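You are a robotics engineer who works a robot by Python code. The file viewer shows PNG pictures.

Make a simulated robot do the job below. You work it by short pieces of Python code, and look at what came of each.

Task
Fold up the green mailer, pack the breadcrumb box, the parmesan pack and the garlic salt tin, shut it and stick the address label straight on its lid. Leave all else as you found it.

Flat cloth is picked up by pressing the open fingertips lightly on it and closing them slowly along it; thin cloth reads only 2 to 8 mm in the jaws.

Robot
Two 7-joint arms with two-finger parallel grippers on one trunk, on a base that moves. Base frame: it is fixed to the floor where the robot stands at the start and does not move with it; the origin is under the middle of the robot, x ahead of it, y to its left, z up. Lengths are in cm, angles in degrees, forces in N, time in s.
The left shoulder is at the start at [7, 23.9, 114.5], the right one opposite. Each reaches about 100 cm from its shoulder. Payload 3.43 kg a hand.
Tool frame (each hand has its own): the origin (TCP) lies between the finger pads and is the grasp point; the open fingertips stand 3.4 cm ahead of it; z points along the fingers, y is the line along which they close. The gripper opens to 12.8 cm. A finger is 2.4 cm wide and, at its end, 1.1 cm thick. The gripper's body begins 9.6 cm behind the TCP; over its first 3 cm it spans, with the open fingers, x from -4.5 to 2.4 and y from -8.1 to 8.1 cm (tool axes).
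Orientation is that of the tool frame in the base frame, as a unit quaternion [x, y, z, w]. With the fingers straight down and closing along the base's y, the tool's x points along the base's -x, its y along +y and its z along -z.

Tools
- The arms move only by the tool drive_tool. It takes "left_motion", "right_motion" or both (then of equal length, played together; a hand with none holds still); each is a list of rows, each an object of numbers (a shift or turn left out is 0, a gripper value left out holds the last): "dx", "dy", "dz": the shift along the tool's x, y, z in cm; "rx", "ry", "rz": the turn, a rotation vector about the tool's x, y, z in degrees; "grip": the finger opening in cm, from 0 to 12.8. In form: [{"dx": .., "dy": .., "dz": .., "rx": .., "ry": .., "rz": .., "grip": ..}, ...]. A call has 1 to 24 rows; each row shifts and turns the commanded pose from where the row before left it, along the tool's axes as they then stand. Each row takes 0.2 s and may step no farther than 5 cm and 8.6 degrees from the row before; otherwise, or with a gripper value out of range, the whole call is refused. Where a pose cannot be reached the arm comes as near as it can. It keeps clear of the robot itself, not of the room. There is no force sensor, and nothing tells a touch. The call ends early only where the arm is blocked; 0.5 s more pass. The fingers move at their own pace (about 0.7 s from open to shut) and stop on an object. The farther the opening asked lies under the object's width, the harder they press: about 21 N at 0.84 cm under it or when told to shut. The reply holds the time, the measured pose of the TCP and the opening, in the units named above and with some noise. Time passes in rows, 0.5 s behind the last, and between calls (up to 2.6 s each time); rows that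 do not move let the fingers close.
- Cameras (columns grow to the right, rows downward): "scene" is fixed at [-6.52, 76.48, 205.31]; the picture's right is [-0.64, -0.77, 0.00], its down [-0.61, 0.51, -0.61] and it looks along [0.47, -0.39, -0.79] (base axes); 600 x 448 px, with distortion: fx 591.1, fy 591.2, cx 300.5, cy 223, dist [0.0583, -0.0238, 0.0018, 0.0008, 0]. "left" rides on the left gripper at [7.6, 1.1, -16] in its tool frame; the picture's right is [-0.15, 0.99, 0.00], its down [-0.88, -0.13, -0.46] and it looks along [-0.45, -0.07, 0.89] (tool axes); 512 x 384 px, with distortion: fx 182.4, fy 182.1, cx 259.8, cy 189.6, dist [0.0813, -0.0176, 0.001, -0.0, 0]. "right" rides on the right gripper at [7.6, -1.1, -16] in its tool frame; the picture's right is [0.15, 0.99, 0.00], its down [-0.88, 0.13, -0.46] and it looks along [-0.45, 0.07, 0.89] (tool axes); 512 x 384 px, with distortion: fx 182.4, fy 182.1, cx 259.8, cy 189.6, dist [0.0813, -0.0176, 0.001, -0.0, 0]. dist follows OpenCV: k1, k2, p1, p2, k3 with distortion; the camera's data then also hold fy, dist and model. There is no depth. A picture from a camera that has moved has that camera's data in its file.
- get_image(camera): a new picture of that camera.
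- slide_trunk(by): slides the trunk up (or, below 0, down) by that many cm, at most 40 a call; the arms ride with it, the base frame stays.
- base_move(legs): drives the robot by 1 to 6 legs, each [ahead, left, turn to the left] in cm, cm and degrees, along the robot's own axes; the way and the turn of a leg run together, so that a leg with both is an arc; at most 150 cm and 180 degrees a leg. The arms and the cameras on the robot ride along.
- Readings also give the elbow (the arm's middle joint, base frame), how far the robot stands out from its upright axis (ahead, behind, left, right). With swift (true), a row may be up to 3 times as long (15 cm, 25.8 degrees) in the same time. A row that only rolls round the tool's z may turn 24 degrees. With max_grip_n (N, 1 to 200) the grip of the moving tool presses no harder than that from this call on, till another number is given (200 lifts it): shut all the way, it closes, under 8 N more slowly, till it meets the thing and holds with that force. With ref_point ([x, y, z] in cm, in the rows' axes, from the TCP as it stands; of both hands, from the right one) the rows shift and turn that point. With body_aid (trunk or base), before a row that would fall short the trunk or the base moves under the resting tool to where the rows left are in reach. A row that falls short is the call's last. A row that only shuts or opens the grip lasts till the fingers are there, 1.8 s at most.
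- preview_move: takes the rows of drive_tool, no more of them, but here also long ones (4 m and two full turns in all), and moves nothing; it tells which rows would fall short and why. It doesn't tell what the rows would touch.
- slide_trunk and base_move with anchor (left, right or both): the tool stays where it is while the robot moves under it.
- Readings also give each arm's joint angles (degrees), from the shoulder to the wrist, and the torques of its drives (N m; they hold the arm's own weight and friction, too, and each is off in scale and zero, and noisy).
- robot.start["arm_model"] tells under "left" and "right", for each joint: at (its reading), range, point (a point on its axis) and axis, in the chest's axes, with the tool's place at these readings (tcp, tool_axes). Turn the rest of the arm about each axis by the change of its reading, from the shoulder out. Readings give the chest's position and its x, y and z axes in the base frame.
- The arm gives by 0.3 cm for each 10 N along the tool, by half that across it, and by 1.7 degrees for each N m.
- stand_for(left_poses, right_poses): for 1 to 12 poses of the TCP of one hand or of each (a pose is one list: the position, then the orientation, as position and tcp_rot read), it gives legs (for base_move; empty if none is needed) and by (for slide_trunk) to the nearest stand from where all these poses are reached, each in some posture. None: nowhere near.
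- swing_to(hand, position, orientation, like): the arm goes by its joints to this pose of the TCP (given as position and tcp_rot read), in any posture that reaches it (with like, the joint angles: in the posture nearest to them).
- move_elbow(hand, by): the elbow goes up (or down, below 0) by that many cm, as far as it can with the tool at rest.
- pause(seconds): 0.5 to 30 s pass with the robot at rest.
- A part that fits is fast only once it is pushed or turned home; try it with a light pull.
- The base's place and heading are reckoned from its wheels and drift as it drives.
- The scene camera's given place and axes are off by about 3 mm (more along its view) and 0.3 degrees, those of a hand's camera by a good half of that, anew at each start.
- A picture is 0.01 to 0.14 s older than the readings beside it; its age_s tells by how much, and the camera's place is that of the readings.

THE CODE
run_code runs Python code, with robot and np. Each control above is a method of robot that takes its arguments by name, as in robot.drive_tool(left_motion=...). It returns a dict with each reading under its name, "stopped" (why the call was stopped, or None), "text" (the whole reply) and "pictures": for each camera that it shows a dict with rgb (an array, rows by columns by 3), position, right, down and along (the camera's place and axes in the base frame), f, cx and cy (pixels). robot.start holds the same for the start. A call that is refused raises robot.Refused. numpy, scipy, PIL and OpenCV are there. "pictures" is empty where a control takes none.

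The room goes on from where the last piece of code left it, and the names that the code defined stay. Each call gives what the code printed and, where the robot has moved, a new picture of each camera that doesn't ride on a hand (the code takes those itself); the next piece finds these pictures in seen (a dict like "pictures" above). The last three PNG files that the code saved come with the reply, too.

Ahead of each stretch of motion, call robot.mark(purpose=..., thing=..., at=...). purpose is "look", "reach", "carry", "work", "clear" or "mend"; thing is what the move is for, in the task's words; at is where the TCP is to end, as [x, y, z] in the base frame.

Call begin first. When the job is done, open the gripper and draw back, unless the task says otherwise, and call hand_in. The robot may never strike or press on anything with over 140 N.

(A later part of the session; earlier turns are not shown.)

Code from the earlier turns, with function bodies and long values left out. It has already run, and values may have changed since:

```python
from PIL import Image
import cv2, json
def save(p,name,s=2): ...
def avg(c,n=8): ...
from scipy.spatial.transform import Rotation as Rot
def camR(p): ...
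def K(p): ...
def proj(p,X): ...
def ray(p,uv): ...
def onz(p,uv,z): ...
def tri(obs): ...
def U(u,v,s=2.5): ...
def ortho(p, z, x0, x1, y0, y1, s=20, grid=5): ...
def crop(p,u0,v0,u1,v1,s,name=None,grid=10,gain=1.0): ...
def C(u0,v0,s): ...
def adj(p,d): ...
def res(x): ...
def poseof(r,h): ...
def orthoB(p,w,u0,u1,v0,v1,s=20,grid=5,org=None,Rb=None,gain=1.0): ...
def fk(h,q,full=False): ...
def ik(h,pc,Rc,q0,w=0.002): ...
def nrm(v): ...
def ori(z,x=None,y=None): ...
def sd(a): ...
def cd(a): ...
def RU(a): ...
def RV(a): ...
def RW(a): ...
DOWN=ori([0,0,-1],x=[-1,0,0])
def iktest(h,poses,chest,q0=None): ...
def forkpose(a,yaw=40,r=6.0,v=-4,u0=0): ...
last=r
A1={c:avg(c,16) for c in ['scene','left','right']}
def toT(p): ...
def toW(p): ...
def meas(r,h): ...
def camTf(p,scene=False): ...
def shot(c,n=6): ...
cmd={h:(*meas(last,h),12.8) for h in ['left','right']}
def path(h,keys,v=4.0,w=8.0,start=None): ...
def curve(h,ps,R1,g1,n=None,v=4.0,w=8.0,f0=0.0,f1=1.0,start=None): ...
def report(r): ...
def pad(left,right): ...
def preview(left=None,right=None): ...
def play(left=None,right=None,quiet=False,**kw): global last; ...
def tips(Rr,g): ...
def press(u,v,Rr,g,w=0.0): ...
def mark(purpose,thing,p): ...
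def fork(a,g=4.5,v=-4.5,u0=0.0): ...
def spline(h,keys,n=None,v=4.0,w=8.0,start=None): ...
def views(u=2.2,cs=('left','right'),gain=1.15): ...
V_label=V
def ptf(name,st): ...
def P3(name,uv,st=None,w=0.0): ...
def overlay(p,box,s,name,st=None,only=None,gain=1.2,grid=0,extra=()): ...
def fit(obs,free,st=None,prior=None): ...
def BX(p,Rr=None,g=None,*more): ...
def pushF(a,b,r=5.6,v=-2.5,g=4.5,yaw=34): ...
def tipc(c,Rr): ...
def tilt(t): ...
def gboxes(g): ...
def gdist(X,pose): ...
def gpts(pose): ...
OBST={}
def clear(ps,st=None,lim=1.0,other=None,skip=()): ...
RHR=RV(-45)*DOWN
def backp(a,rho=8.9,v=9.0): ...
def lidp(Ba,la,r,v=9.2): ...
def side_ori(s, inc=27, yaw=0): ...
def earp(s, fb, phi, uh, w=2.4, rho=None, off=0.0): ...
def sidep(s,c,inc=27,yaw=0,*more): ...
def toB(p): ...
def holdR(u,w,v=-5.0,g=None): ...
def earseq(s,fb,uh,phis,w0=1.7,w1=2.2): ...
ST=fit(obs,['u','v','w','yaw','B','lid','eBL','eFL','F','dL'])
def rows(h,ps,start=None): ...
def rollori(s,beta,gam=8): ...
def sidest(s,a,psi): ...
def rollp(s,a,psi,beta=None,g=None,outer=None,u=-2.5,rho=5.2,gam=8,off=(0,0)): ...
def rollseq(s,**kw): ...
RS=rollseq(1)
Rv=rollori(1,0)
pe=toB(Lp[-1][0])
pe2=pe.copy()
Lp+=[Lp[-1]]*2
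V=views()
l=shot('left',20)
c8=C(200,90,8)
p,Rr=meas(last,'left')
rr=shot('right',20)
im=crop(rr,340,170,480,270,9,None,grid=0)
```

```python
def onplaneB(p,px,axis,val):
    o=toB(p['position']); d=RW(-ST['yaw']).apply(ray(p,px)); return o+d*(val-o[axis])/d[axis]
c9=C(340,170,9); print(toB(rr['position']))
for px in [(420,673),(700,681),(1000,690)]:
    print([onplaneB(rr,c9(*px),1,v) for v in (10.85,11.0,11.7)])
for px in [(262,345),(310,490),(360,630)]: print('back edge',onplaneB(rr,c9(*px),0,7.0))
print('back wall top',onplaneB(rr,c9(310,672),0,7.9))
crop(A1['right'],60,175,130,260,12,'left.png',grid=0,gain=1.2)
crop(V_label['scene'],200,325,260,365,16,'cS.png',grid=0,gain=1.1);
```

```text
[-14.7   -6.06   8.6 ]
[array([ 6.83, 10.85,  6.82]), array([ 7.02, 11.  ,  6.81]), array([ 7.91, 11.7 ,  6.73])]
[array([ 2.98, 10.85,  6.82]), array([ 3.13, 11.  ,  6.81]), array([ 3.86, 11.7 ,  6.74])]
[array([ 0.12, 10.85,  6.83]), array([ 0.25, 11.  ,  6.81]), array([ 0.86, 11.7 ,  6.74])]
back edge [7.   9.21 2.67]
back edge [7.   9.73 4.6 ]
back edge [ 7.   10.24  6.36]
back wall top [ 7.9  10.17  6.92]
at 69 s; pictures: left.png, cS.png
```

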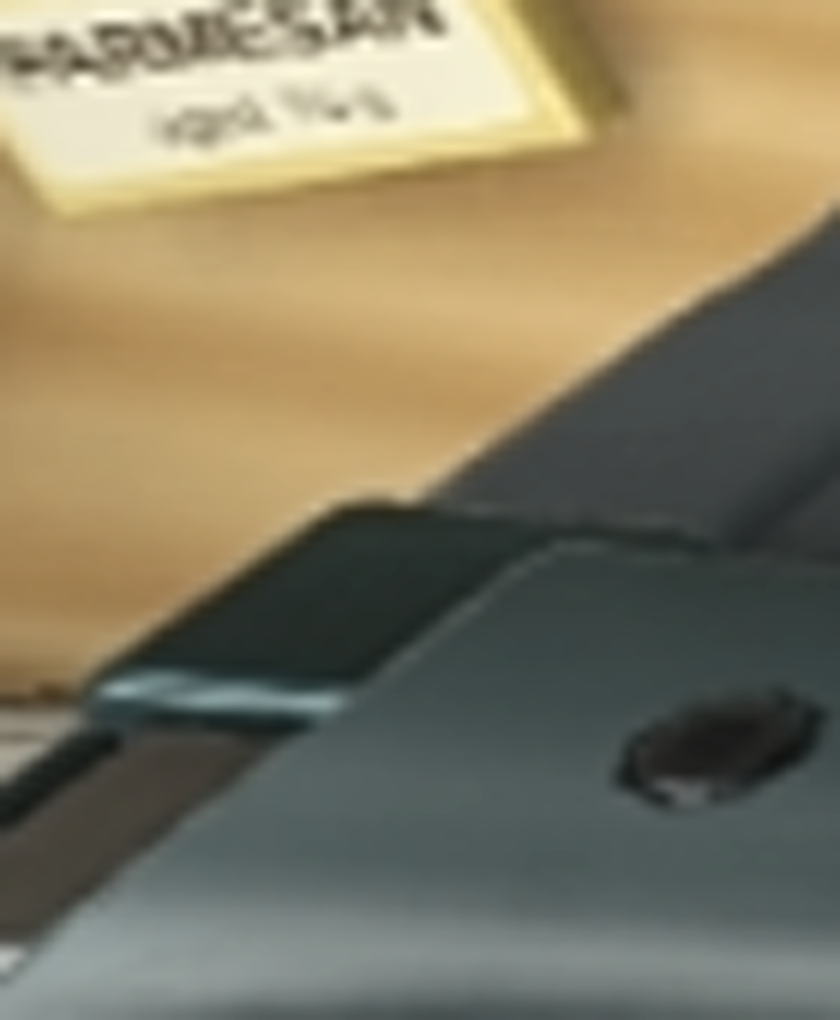

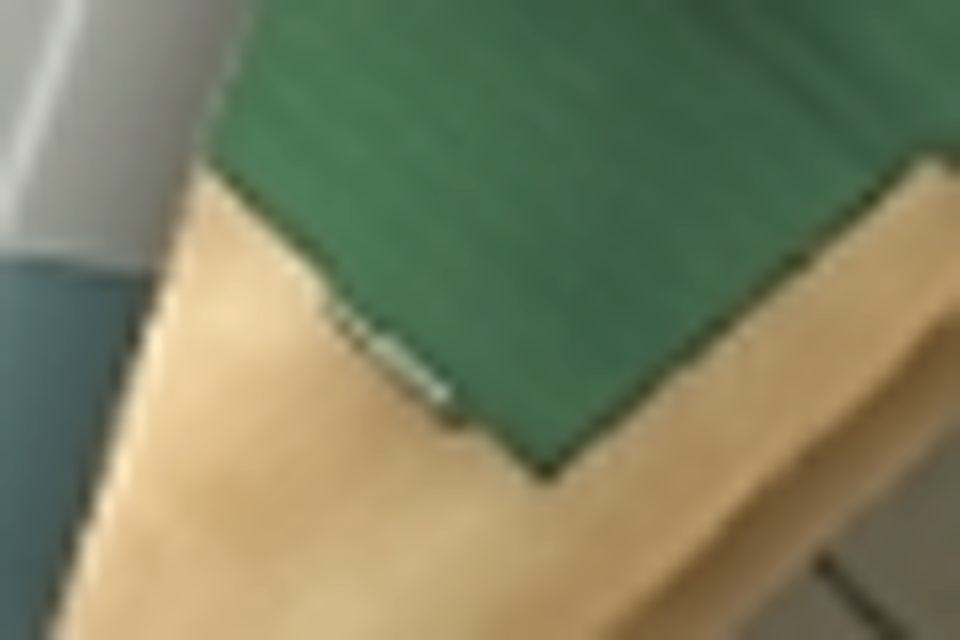

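```python
def wallp(s,g,tipw,vout=11.85,u=-2.5,beta=0,gam=8):
    Rr=rollori(s,beta,gam); c=np.array([u,vout-g/2*cd(beta),tipw+1.2*sd(gam)+g/2*sd(beta)])
    return BX(tipc(c*[1,s,1],Rr),Rr,g)
Lp=[wallp(1,1.9,3.5,11.8),wallp(1,2.6,3.5,12.0),wallp(1,3.2,3.3,12.1),wallp(1,3.2,2.5,12.1),wallp(1,3.2,1.7,12.1),wallp(1,3.2,0.9,12.1),wallp(1,3.2,0.6,12.0),wallp(1,2.5,0.6,11.85),wallp(1,1.8,0.65,11.8),wallp(1,1.0,0.7,11.8)]
e=wallp(1,1.0,0.8,11.8); Lp+=[(e[0],e[1],0.0)]*4
clear(Lp,sidest(1,90,165),other=cmd['right'],skip=('iL','oL','sL','eFL'))
mark('work','left side wall of the green mailer',Lp[-1][0]); play(Lp,None)
V=views()
im=crop(V['left'],200,90,330,240,8,None,grid=0); Image.fromarray((255*(im/255.)**0.7).astype(np.uint8)).save('left.png'); print(toB(meas(last,'left')[0]))
```

```text
2 [-10.77   7.15   6.83] hand/body 2.3
3 [-10.77   7.15   6.03] hand/body 2.3
4 [-10.77   7.15   5.23] hand/body 2.3
5 [-10.77   7.15   4.43] floor/tip- 0.9; hand/body 2.3
6 [-10.75   7.05   4.13] floor/tip- 0.6; hand/body 2.2
7 [-10.79   7.25   4.13] floor/tip- 0.6; hand/body 2.4
8 [-10.85   7.54   4.18] floor/tip- 0.7
9 [-10.94   7.93   4.23] floor/tip- 0.7
10 [-10.94   7.93   4.33] floor/tip+ 0.8
11 [-10.94   7.93   4.33] floor/tip+ 0.8
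12 [-10.94   7.93   4.33] floor/tip+ 0.8
13 [-10.94   7.93   4.33] floor/tip+ 0.8
left at [-10.9    7.45   4.53] err [ 0.04 -0.48  0.2 ] rot [-1.2 -0.2  0.2] g 1.79 q [79.1, 27.0, -84.6, 122.9, 74.0, -96.8, 106.8] tq [14.3, 0.99, 8.83, 2.23, 0.54, -1.52, 0.12]
right at [-2.59 -6.86  3.22] err [-0.05  0.06  1.27] rot [ 0.3 -1.7 -0.1] g 7.86 q [85.2, 31.2, -108.9, 130.9, -155.0, 81.2, -80.2] tq [9.06, 0.47, -3.51, -0.41, 4.33, -0.99, -0.44]
[-3.04 10.83  4.53]
at 72 s; pictures: scene, right.png, cS.png, left.png
```

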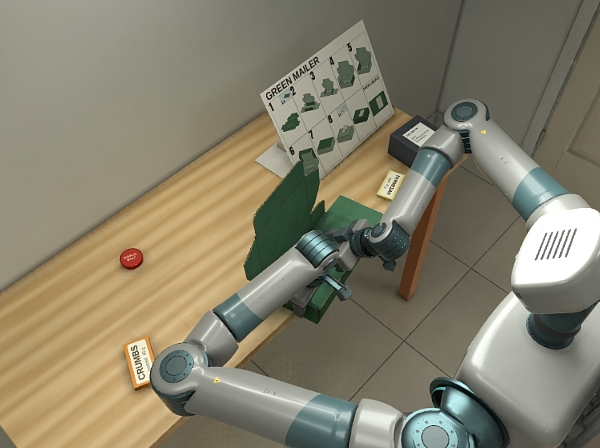

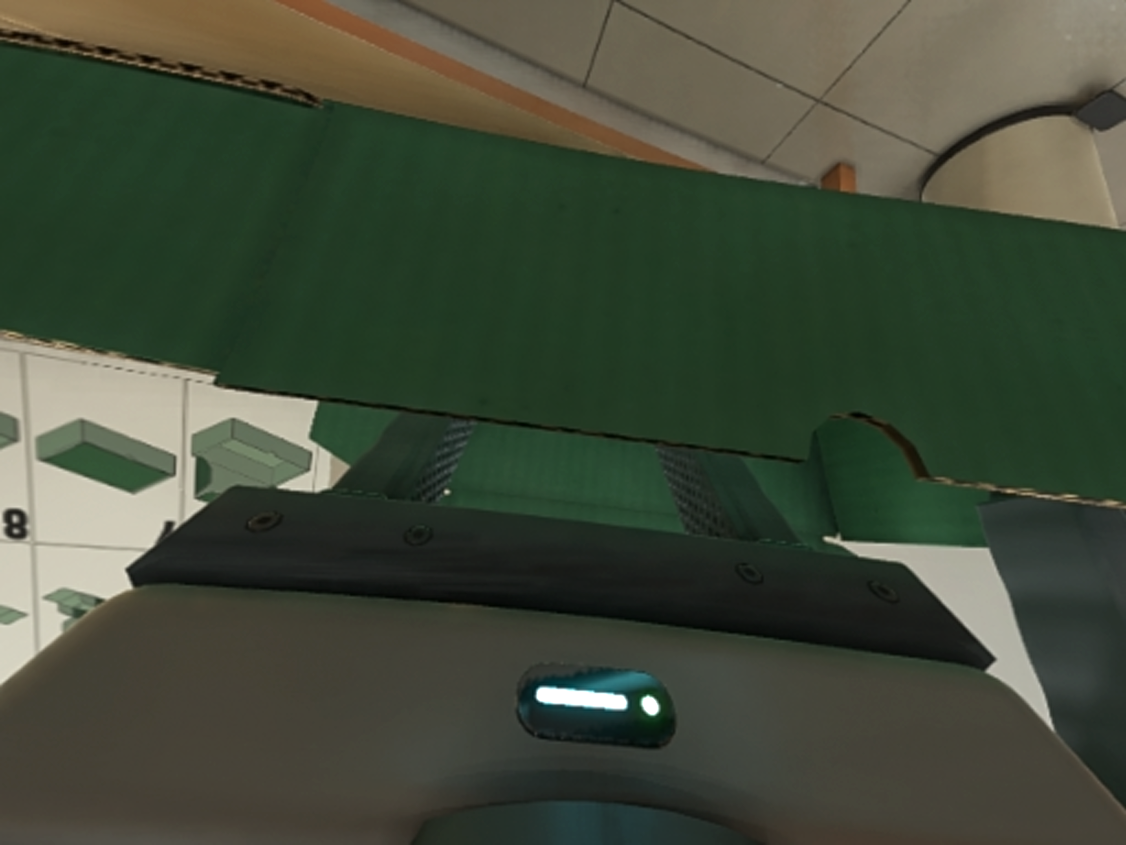

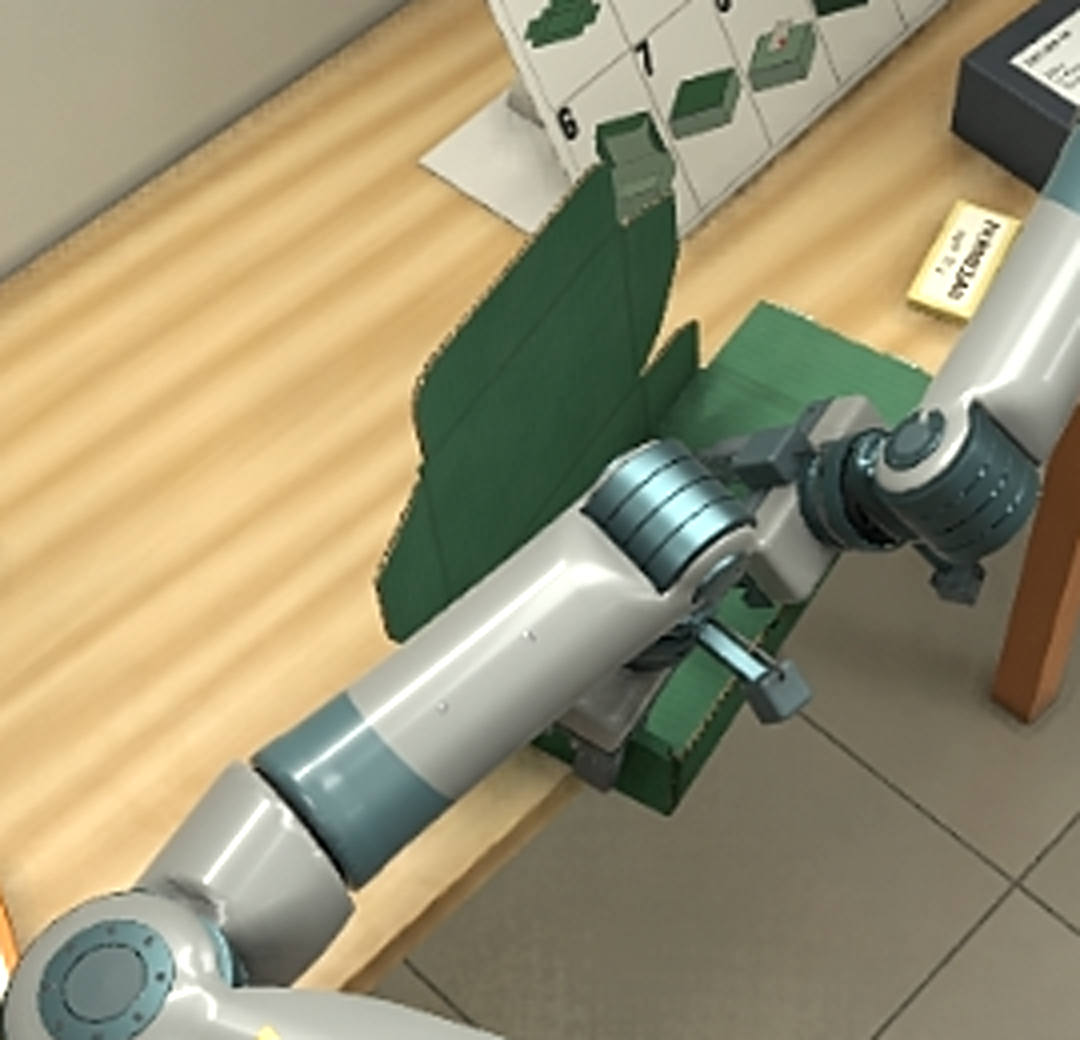

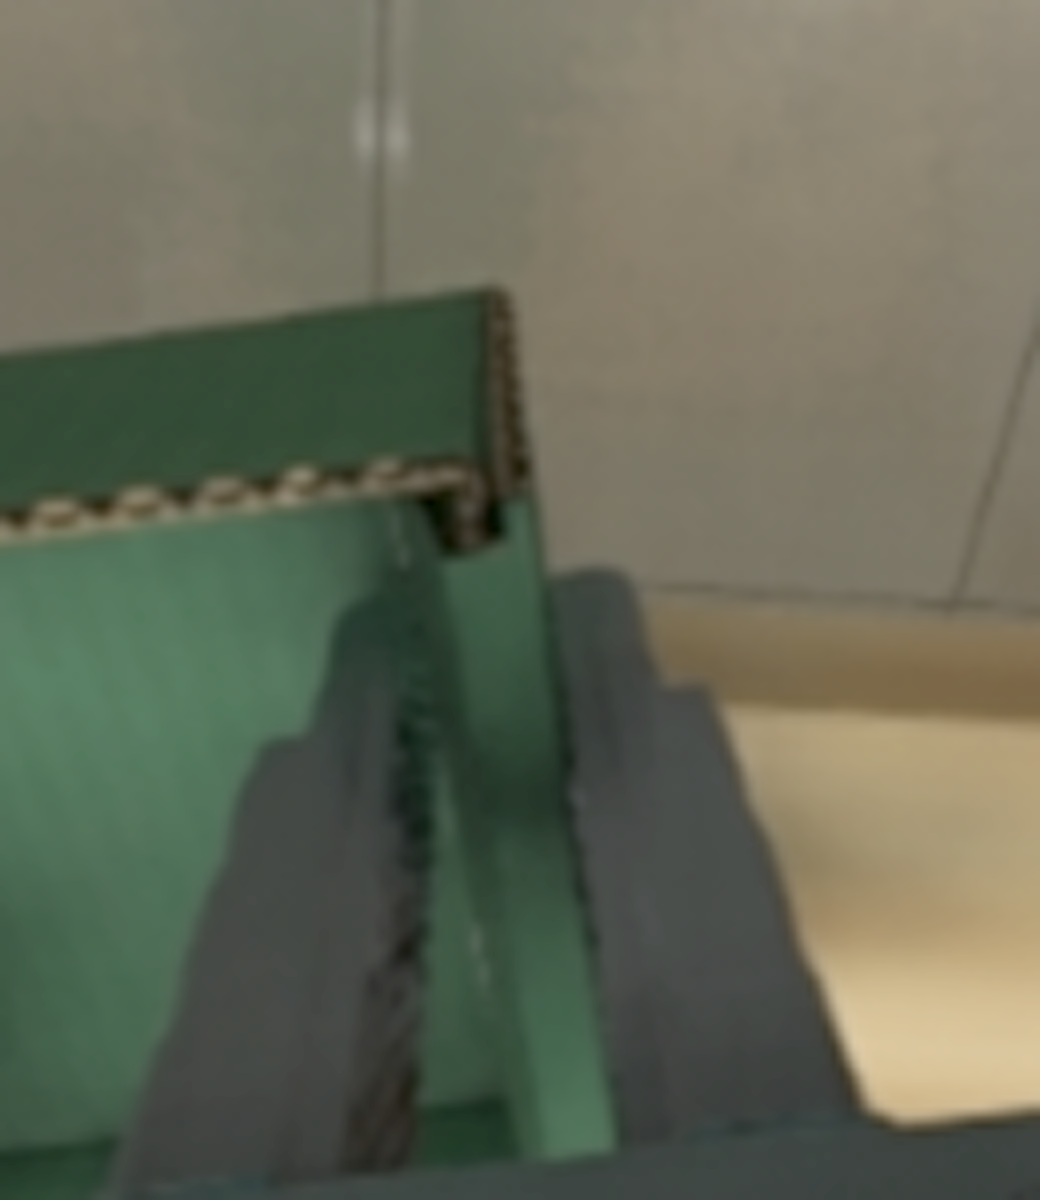

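```python
def wallq(s,beta,tipw,vmid=11.3,u=-2.5,g=0.0):
    Rr=rollori(s,beta); return BX(tipc(np.array([u,s*vmid,tipw+0.17]),Rr),Rr,g)
Lp=[wallq(1,b,w) for b,w in[(2,0.95),(4,1.05),(6,1.15),(8,1.2),(8,1.2),(8,1.2)]]
mark('work','left side wall of the green mailer',Lp[-1][0]); play(Lp,None)
def look(h,box=(200,90,330,240),s=8,n=8,gam=0.7,name=None):
    p=shot(h,n); im=crop(p,*box,s,None,grid=0); Image.fromarray((255*(im/255.)**gam).astype(np.uint8)).save(name or h+'.png'); return p
l=look('left'); rr=look('right',(340,170,480,270),9); print(toB(meas(last,'left')[0]))
```

```text
left at [-10.91   7.89   4.58] err [ 0.13 -0.5  -0.12] rot [2.4 0.4 0. ] g 1.35 q [77.7, 30.1, -83.1, 125.5, 72.2, -93.6, 106.3] tq [16.33, 3.04, 14.35, 2.66, 0.21, -0.36, 0.18]
right at [-2.52 -6.77  3.15] err [0.02 0.15 1.2 ] rot [ 0.3 -1.8 -0.1] g 7.86 q [85.3, 31.1, -108.9, 131.0, -155.0, 81.3, -80.2] tq [9.07, 1.15, -4.24, -0.03, 4.47, -0.7, -0.41]
[-2.96 11.25  4.58]
at 73 s; pictures: scene, left.png, right.png
```

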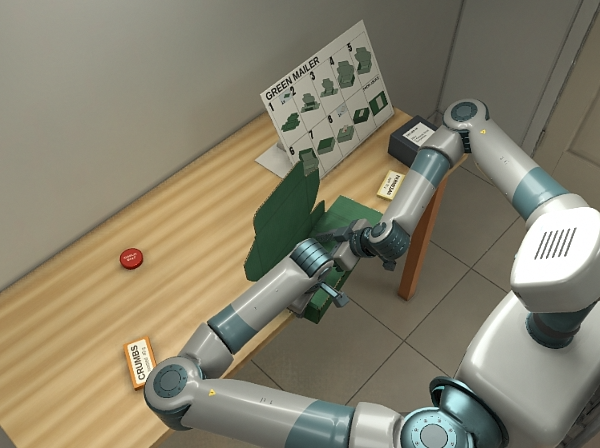

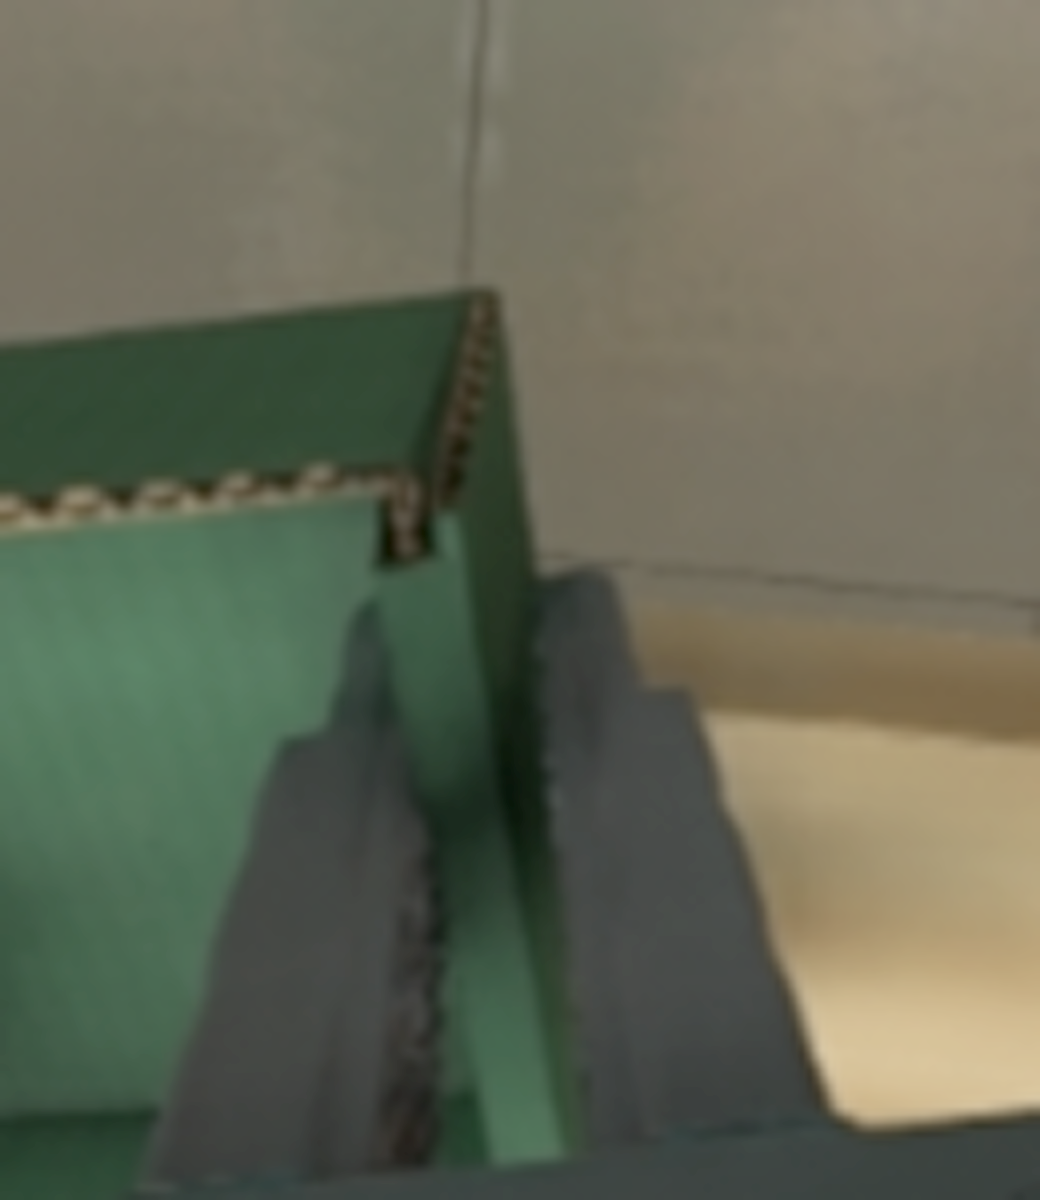

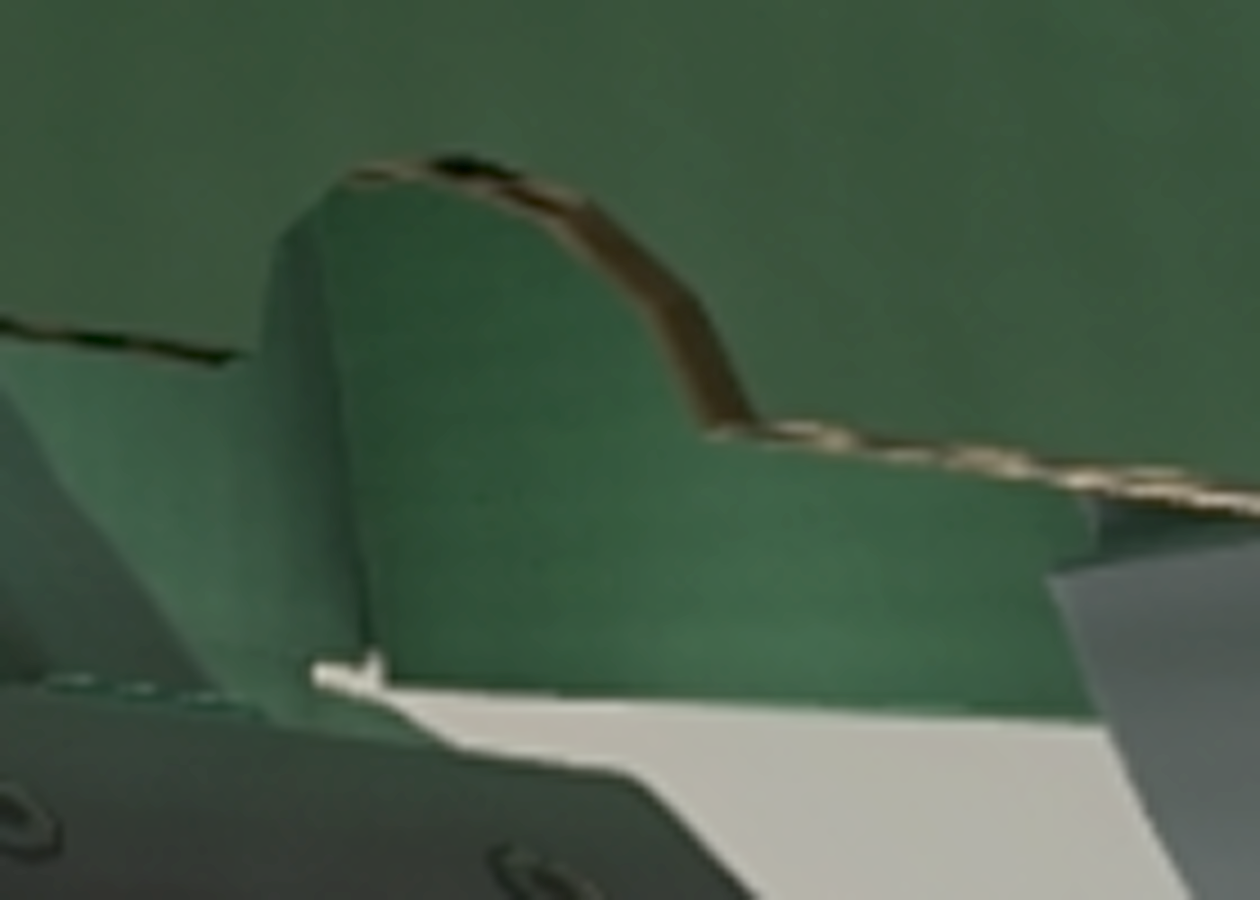

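```python
Lp=[wallq(1,b,w) for b,w in[(5,1.2),(2.5,1.15),(0.5,1.1),(0.5,1.05),(0.5,1.05)]]
mark('work','left side wall of the green mailer',Lp[-1][0]); play(Lp,None)
l=look('left'); rr=look('right',(340,170,480,270),9); print(toB(meas(last,'left')[0]))
```

```text
left at [-10.95   7.86   4.61] err [-0.   -0.1   0.02] rot [ 0.4 -0.   0.3] g 0.89 q [79.3, 26.8, -84.6, 122.9, 74.4, -97.8, 107.0] tq [17.05, -1.31, 14.61, 1.85, 0.17, 0.92, 0.28]
right at [-2.5  -6.68  3.15] err [0.04 0.24 1.2 ] rot [ 0.3 -1.7 -0.1] g 7.86 q [85.2, 31.2, -108.8, 131.0, -155.0, 81.2, -80.2] tq [9.11, 0.81, -4.16, -0.2, 4.43, -0.98, -0.45]
[-2.99 11.23  4.61]
at 74 s; pictures: scene, left.png, right.png
```

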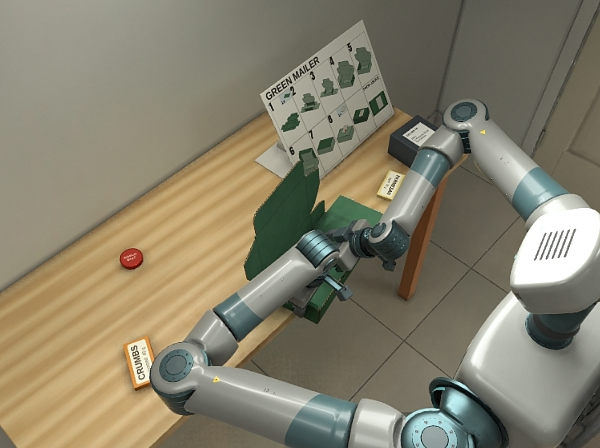

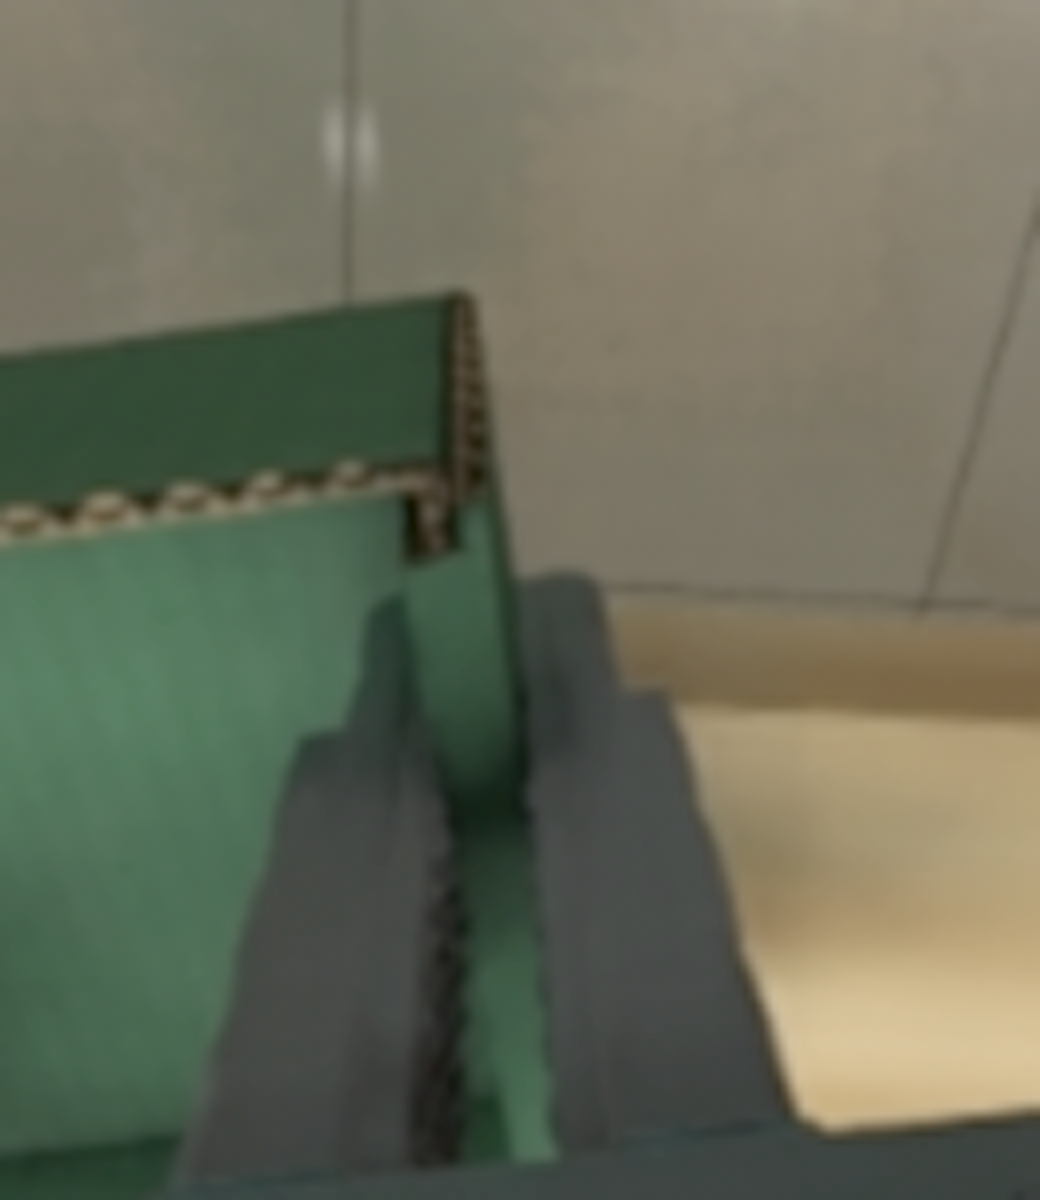

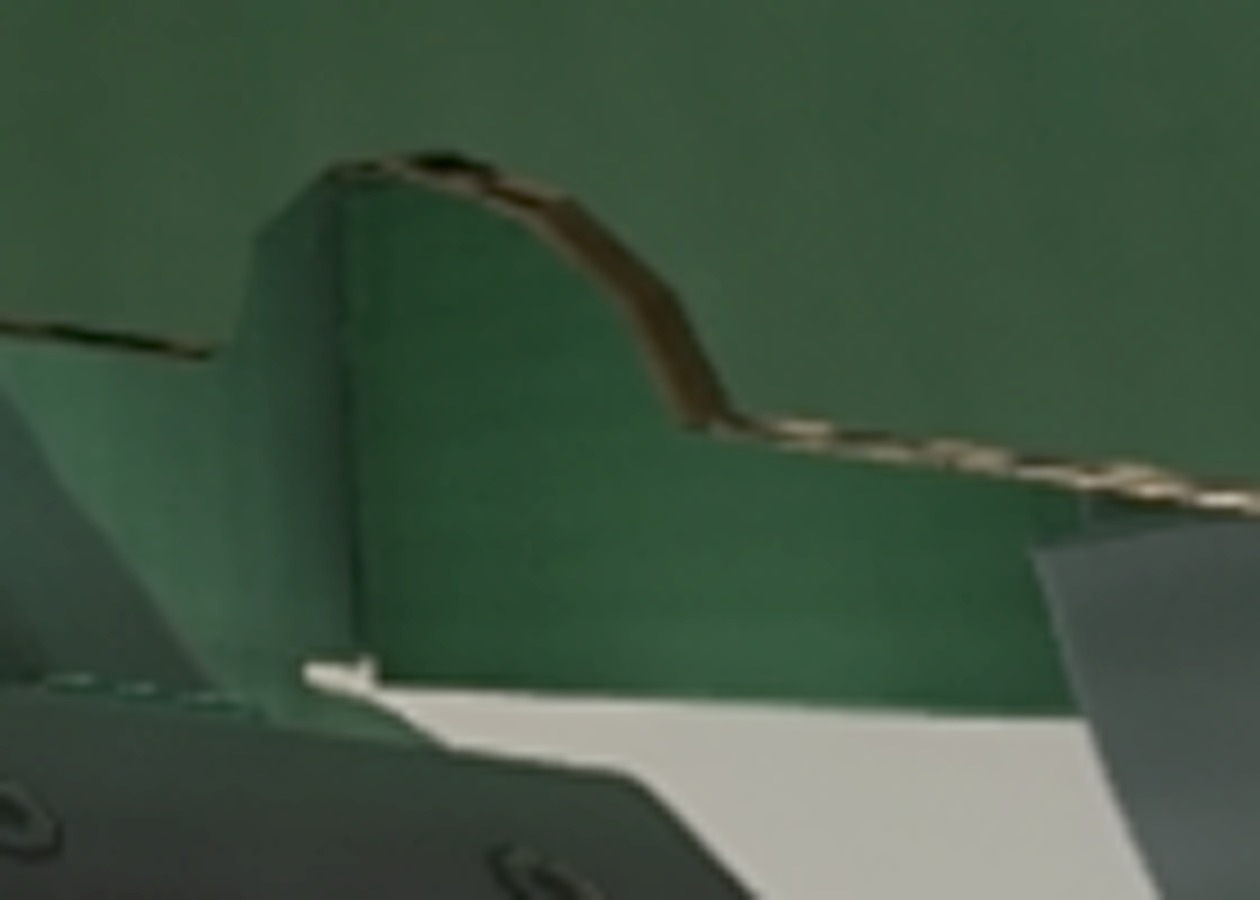

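```python
Lp=[wallq(1,0.3,w) for w in (1.0,1.0,0.8,0.55,0.3,0.15,0.15)]
mark('work','left side wall of the green mailer',Lp[-1][0]); play(Lp,None,max_grip_n=10)
l=look('left'); rr=look('right',(340,170,480,270),9); print(toB(meas(last,'left')[0]))
```

```text
left at [-10.98   7.83   4.41] err [-0.04 -0.12  0.72] rot [ 0.1 -0.1  0.2] g 0.95 q [79.0, 26.7, -84.7, 122.7, 73.9, -97.8, 106.7] tq [11.93, -1.93, 8.14, 1.28, -0.04, 2.08, 0.06]
right at [-2.52 -6.66  3.14] err [0.02 0.25 1.19] rot [ 0.3 -1.8 -0.1] g 7.86 q [85.2, 31.2, -108.9, 130.8, -155.1, 81.0, -80.2] tq [9.5, 0.6, -3.94, -0.01, 4.52, -0.78, -0.48]
[-3.04 11.21  4.41]
at 76 s; pictures: scene, left.png, right.png
```

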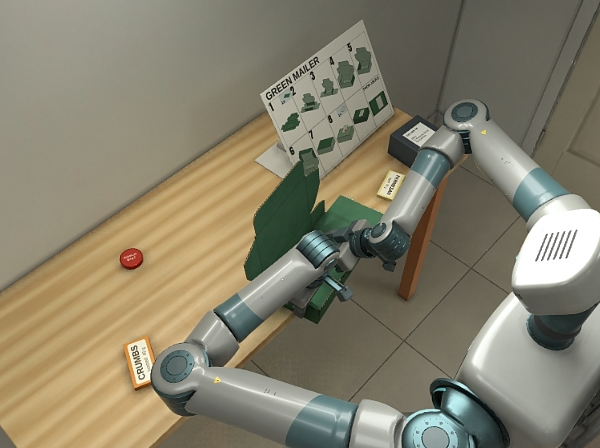

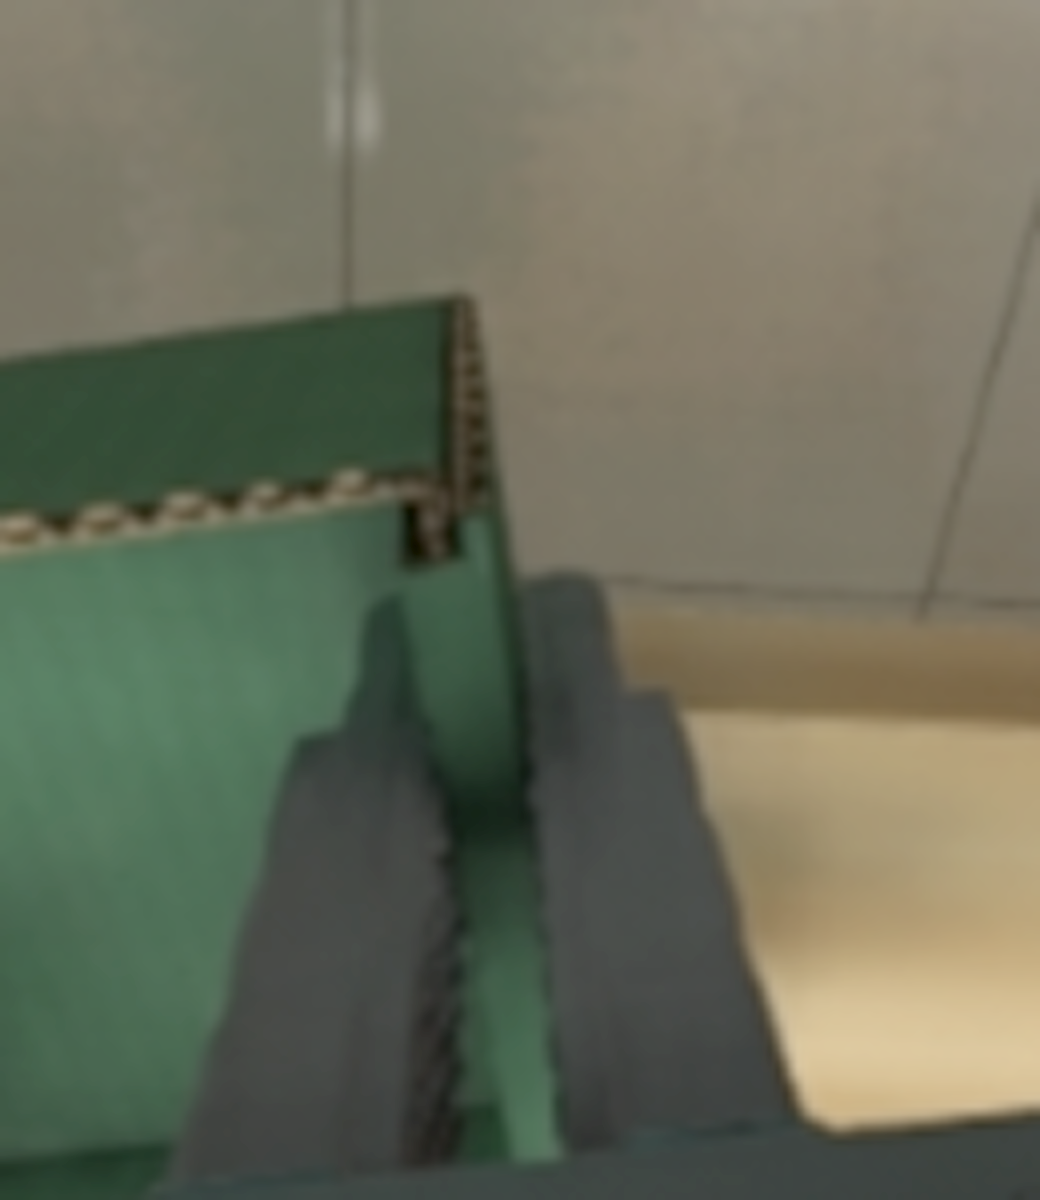

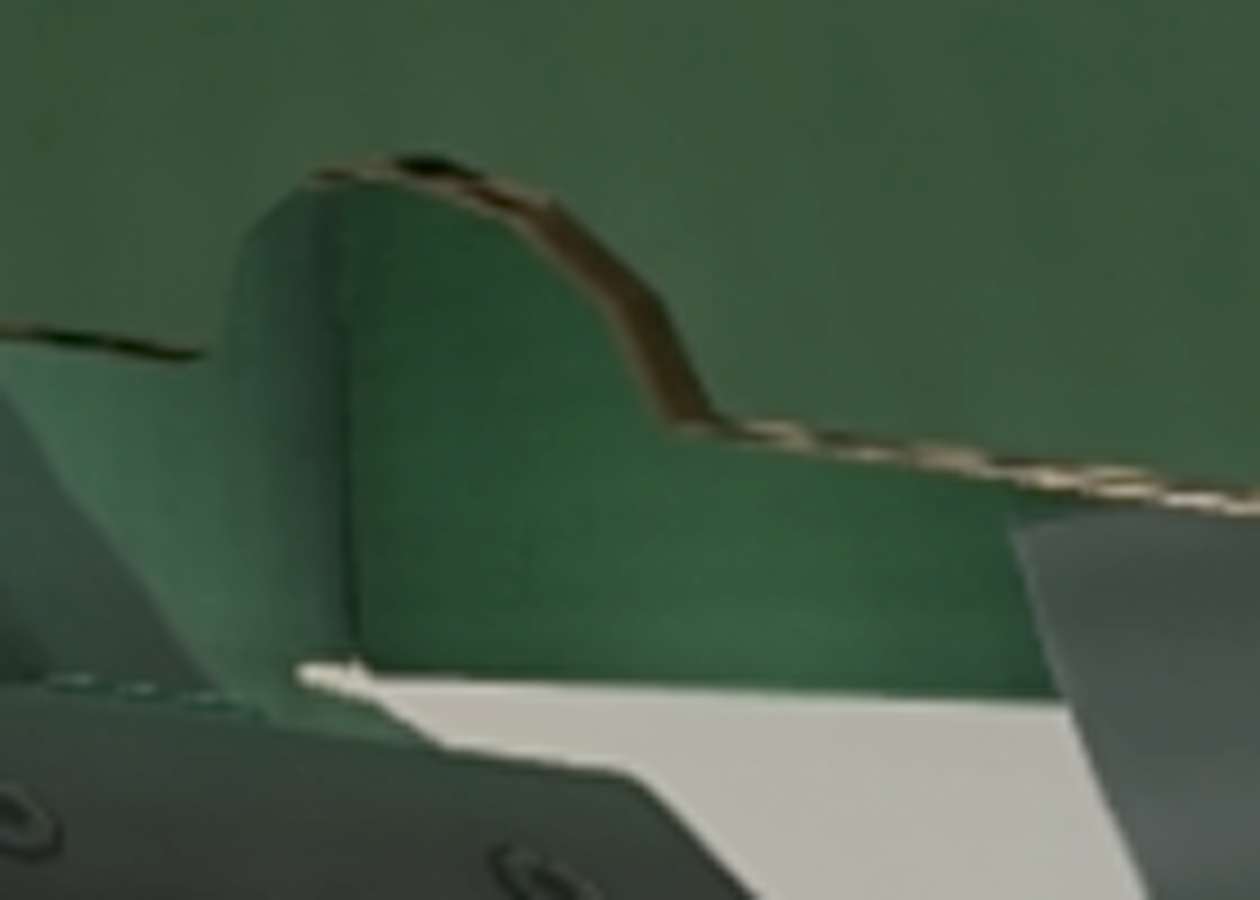

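```python
Lp=[wallq(1,0,0.35,vmid=11.25,g=1.3),wallq(1,0,0.7,vmid=11.25,g=1.8),wallq(1,0,1.0,vmid=11.25,g=2.4)]
mark('clear','left side wall of the green mailer',Lp[-1][0]); play(Lp,None,max_grip_n=200)
l=look('left'); rr=look('right',(340,170,480,270),9); print(toB(meas(last,'left')[0]))
for px in [(420,673),(700,681),(1000,690)]: pass
```

```text
left at [-10.86   7.63   4.56] err [ 0.07 -0.25  0.02] rot [-0.  -0.   0.2] g 2.43 q [79.2, 26.4, -84.6, 122.7, 74.3, -98.1, 107.0] tq [16.05, -0.21, 12.63, 1.46, -0.17, 0.1, 0.05]
right at [-2.53 -6.84  3.21] err [0.01 0.07 1.26] rot [ 0.3 -1.8 -0.1] g 7.86 q [85.2, 31.2, -108.9, 130.9, -155.0, 81.2, -80.2] tq [9.31, 0.82, -4.02, 0.24, 4.48, -1.15, -0.49]
[-2.96 10.99  4.56]
at 78 s; pictures: scene, left.png, right.png
```

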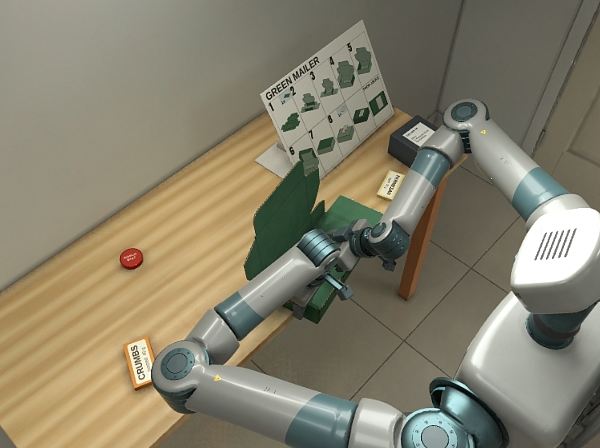

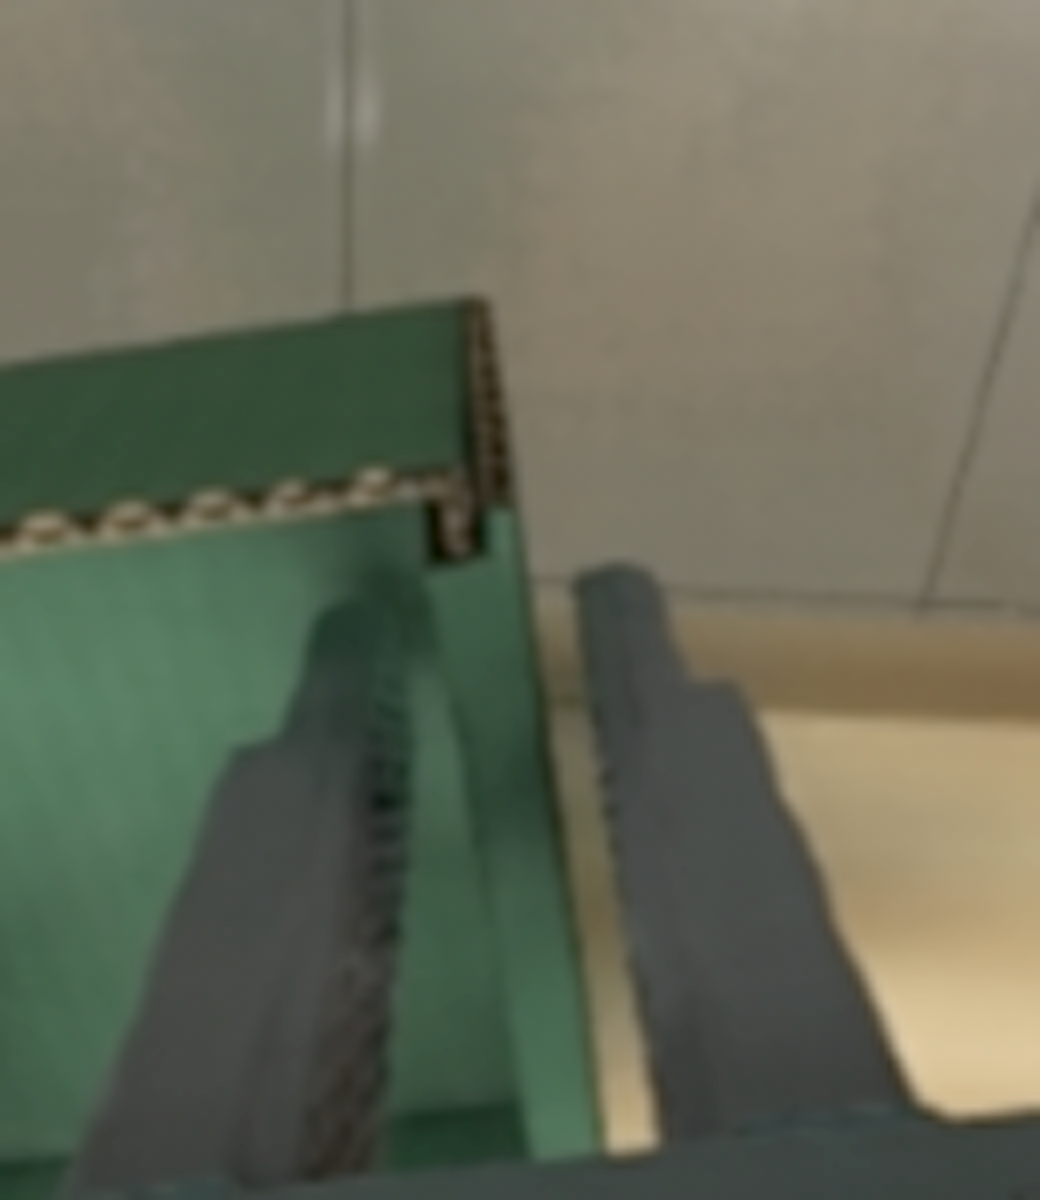

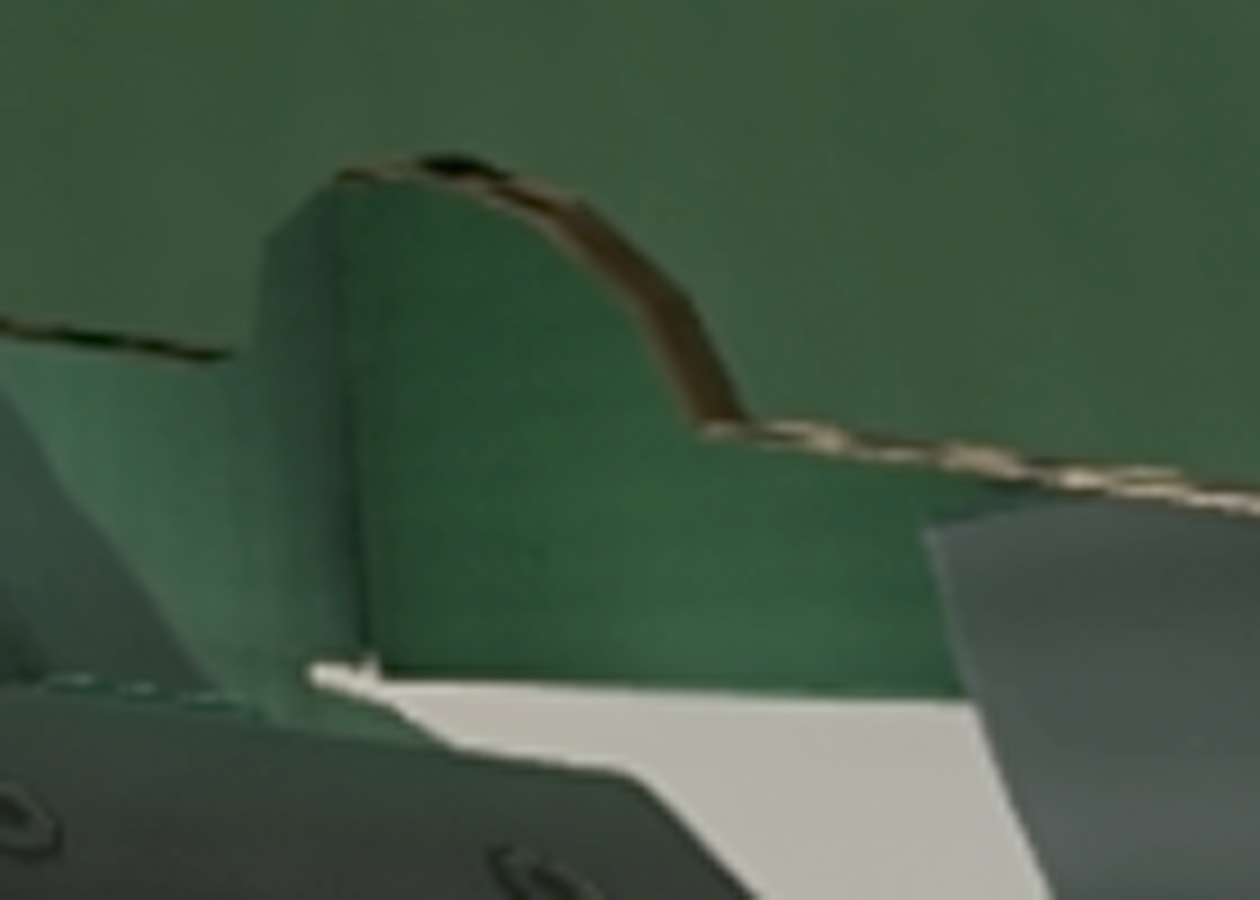

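```python
for n,px,w in[('foot',(462,760),0),('foot',(497,990),0),('spine in front',(425,570),6.9),('spine out front',(520,508),6.85),('spine in back',(527,1150),6.9),('spine out back',(603,1150),6.85),('outer bottom',(487,298),-0.3),('front top',(300,497),6.6)]:
    print(n,toB(onz(l,c8(*px),w)))
ST.update(oL=90,sL=90,iL=90,eBL=90,eFL=90,B=86,F=85)
p,Rr,g=cmd['left']; cmd['left']=(p+[0.07,-0.1,0.0],Rr,g)
OBST['card']=np.array([[14.6+0.33*h+0.035*(-v-20),v,h] for h in np.arange(0,32,2.) for v in np.arange(-62,-19.5,2.)])
ST0=dict(ST); GOAL=dict(ST,u=-5.6,v=2.0,yaw=-12.)
p,Rr,g=cmd['right']
ST=GOAL; stage=sidep(-1,(6,-27,9)); 
Rdown=[sidep(-1,(9.6,-22,3.5),27,0,2.5),(*earp(-1,1,0,7.7,w=1.7,rho=5.3,off=1.0),2.0)]
ST=ST0
R1=spline('right',[(p+[-0.3,0,2.6],Rr,g,1.3),(p+[-2.5,-2,10.5],Rr,5.0),(p+[-3,-12,12.5],Rr*Rot.from_rotvec((Rr.inv()*stage[1]).as_rotvec()*0.4),2.0),stage])
pinL=lambda g: wallq(1,0,1.0,vmid=11.3,g=g)
L1=[pinL(1.5),pinL(0.0)]
L2=[];sts=[]
for t in np.linspace(0,1,9)[1:]:
    e=t*t*(3-2*t)*0.5+t*0.5
    ST={k:ST0[k]+(GOAL[k]-ST0[k])*e for k in ST0}; sts.append(ST); L2.append(pinL(0.0))
n=len(R1); k0=max(2,n-8)
Lall=L1+[L1[-1]]*(k0-2)+L2; stall=[ST0]*k0+sts
ST=GOAL
clear(R1,stall,other=Lall,skip=('floor',)); print(n,k0)
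def holdL(u,w,v=4.6,g=7.9): return BX(press(u,v,RHR,g,w),RHR,g)
p,Rr,g=L2[-1]
L3=[(p,Rr,1.5),(p,Rr,2.6)]; L3+=spline('left',[(p+[0,0,7.5],Rr,3.0),BX(toB(holdL(3.6,0)[0])+[-0.5,0.8,9],RV(-27)*DOWN,7.0),(*holdL(3.6,1.2),3.0),(*holdL(3.6,-0.2),0.7),(*holdL(3.6,-1.3),0.5)],start=L3[-1])
R3=spline('right',Rdown,start=R1[-1])
print(); clear(L3,ST,skip=('floor',),lim=0.8); print(); clear(R3,ST,lim=0.8)
preview(Lall+L3,R1+[R1[-1]]*(len(Lall)-n)+R3);
```

```text
foot [-0.06 10.36  0.  ]
foot [ 4.9  10.25  0.  ]
spine in front [-6.74 10.94  6.9 ]
spine out front [-7.2  11.9   6.85]
spine in back [ 1.33 10.91  6.9 ]
spine out back [ 1.54 11.84  6.85]
outer bottom [-7.03 11.75 -0.3 ]
front top [-7.5   9.89  6.6 ]
0 [-2.63 -6.92  2.78] table -0.2
22 14

0 [-6.16 13.67  4.54] eFL/tip- 0.6; oL/tip+ 0.3; sL/fing- 0.1; iL/tip- 0.2
1 [-6.16 13.67  4.54] sL/fing- 0.6; iL/tip- 0.8
2 [-6.16 13.67  9.19] sL/tip- 0.7
8 [-2.69  6.19  7.05] sL/fing+ 0.8
9 [-2.64  6.07  4.52] sL/fing+ 0.5; iL/fing+ 0.6
10 [-2.64  6.07  3.76] sL/fing+ 0.5; iL/fing+ 0.6
11 [-2.64  6.07  3.25] sL/fing+ 0.5; iL/fing+ 0.6; table 0.3
12 [-2.64  6.07  2.77] sL/fing+ 0.5; iL/fing+ 0.6; table -0.2
13 [-2.64  6.07  2.33] eFL/body 0.8; oL/body 0.7; sL/fing+ 0.5; iL/fing+ 0.6; table -0.6
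14 [-2.64  6.07  1.95] eFL/body 0.4; oL/body 0.4; sL/body 0.2; iL/body 0.4; table -1.0

37 rows; every row is in reach
at 78 s; pictures: scene
```

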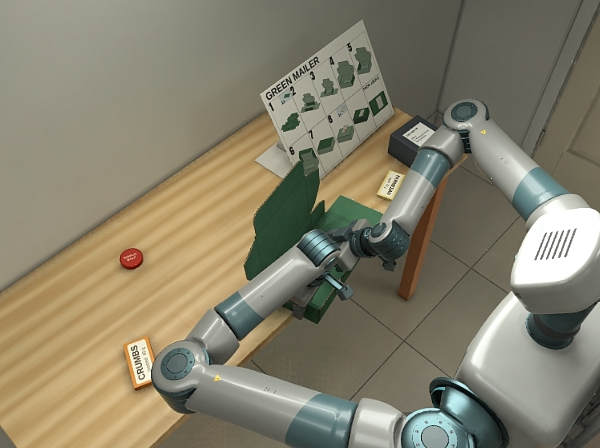

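```python
mark('carry','green mailer',Lall[-1][0])
k=8
play(Lall[:k],R1[:k],quiet=True)
Vr=shot('right',8); im=cv2.resize(Vr['rgb'],None,fx=2.5,fy=2.5,interpolation=cv2.INTER_CUBIC)
play(Lall[k:],R1[k:])
V=views()
```

```text
left at [-6.32 13.6   4.61] err [-0.16 -0.07  0.07] rot [ 0.1  0.2 -0. ] g 0.88 q [80.5, 36.3, -85.2, 119.1, 75.4, -90.3, 70.0] tq [16.69, 0.43, 14.07, 1.68, 0.01, 0.05, 0.21]
right at [ -6.05 -28.63  10.46] err [-0.08 -0.01 -0.08] rot [-0.   0.2 -0. ] g 0.01 q [70.5, 75.4, -84.1, 107.4, -36.1, 45.5, -78.2] tq [16.9, 6.34, 9.41, 0.69, 0.87, -0.34, -0.48]
at 85 s; pictures: scene, left.png, right.png, cS.png
```

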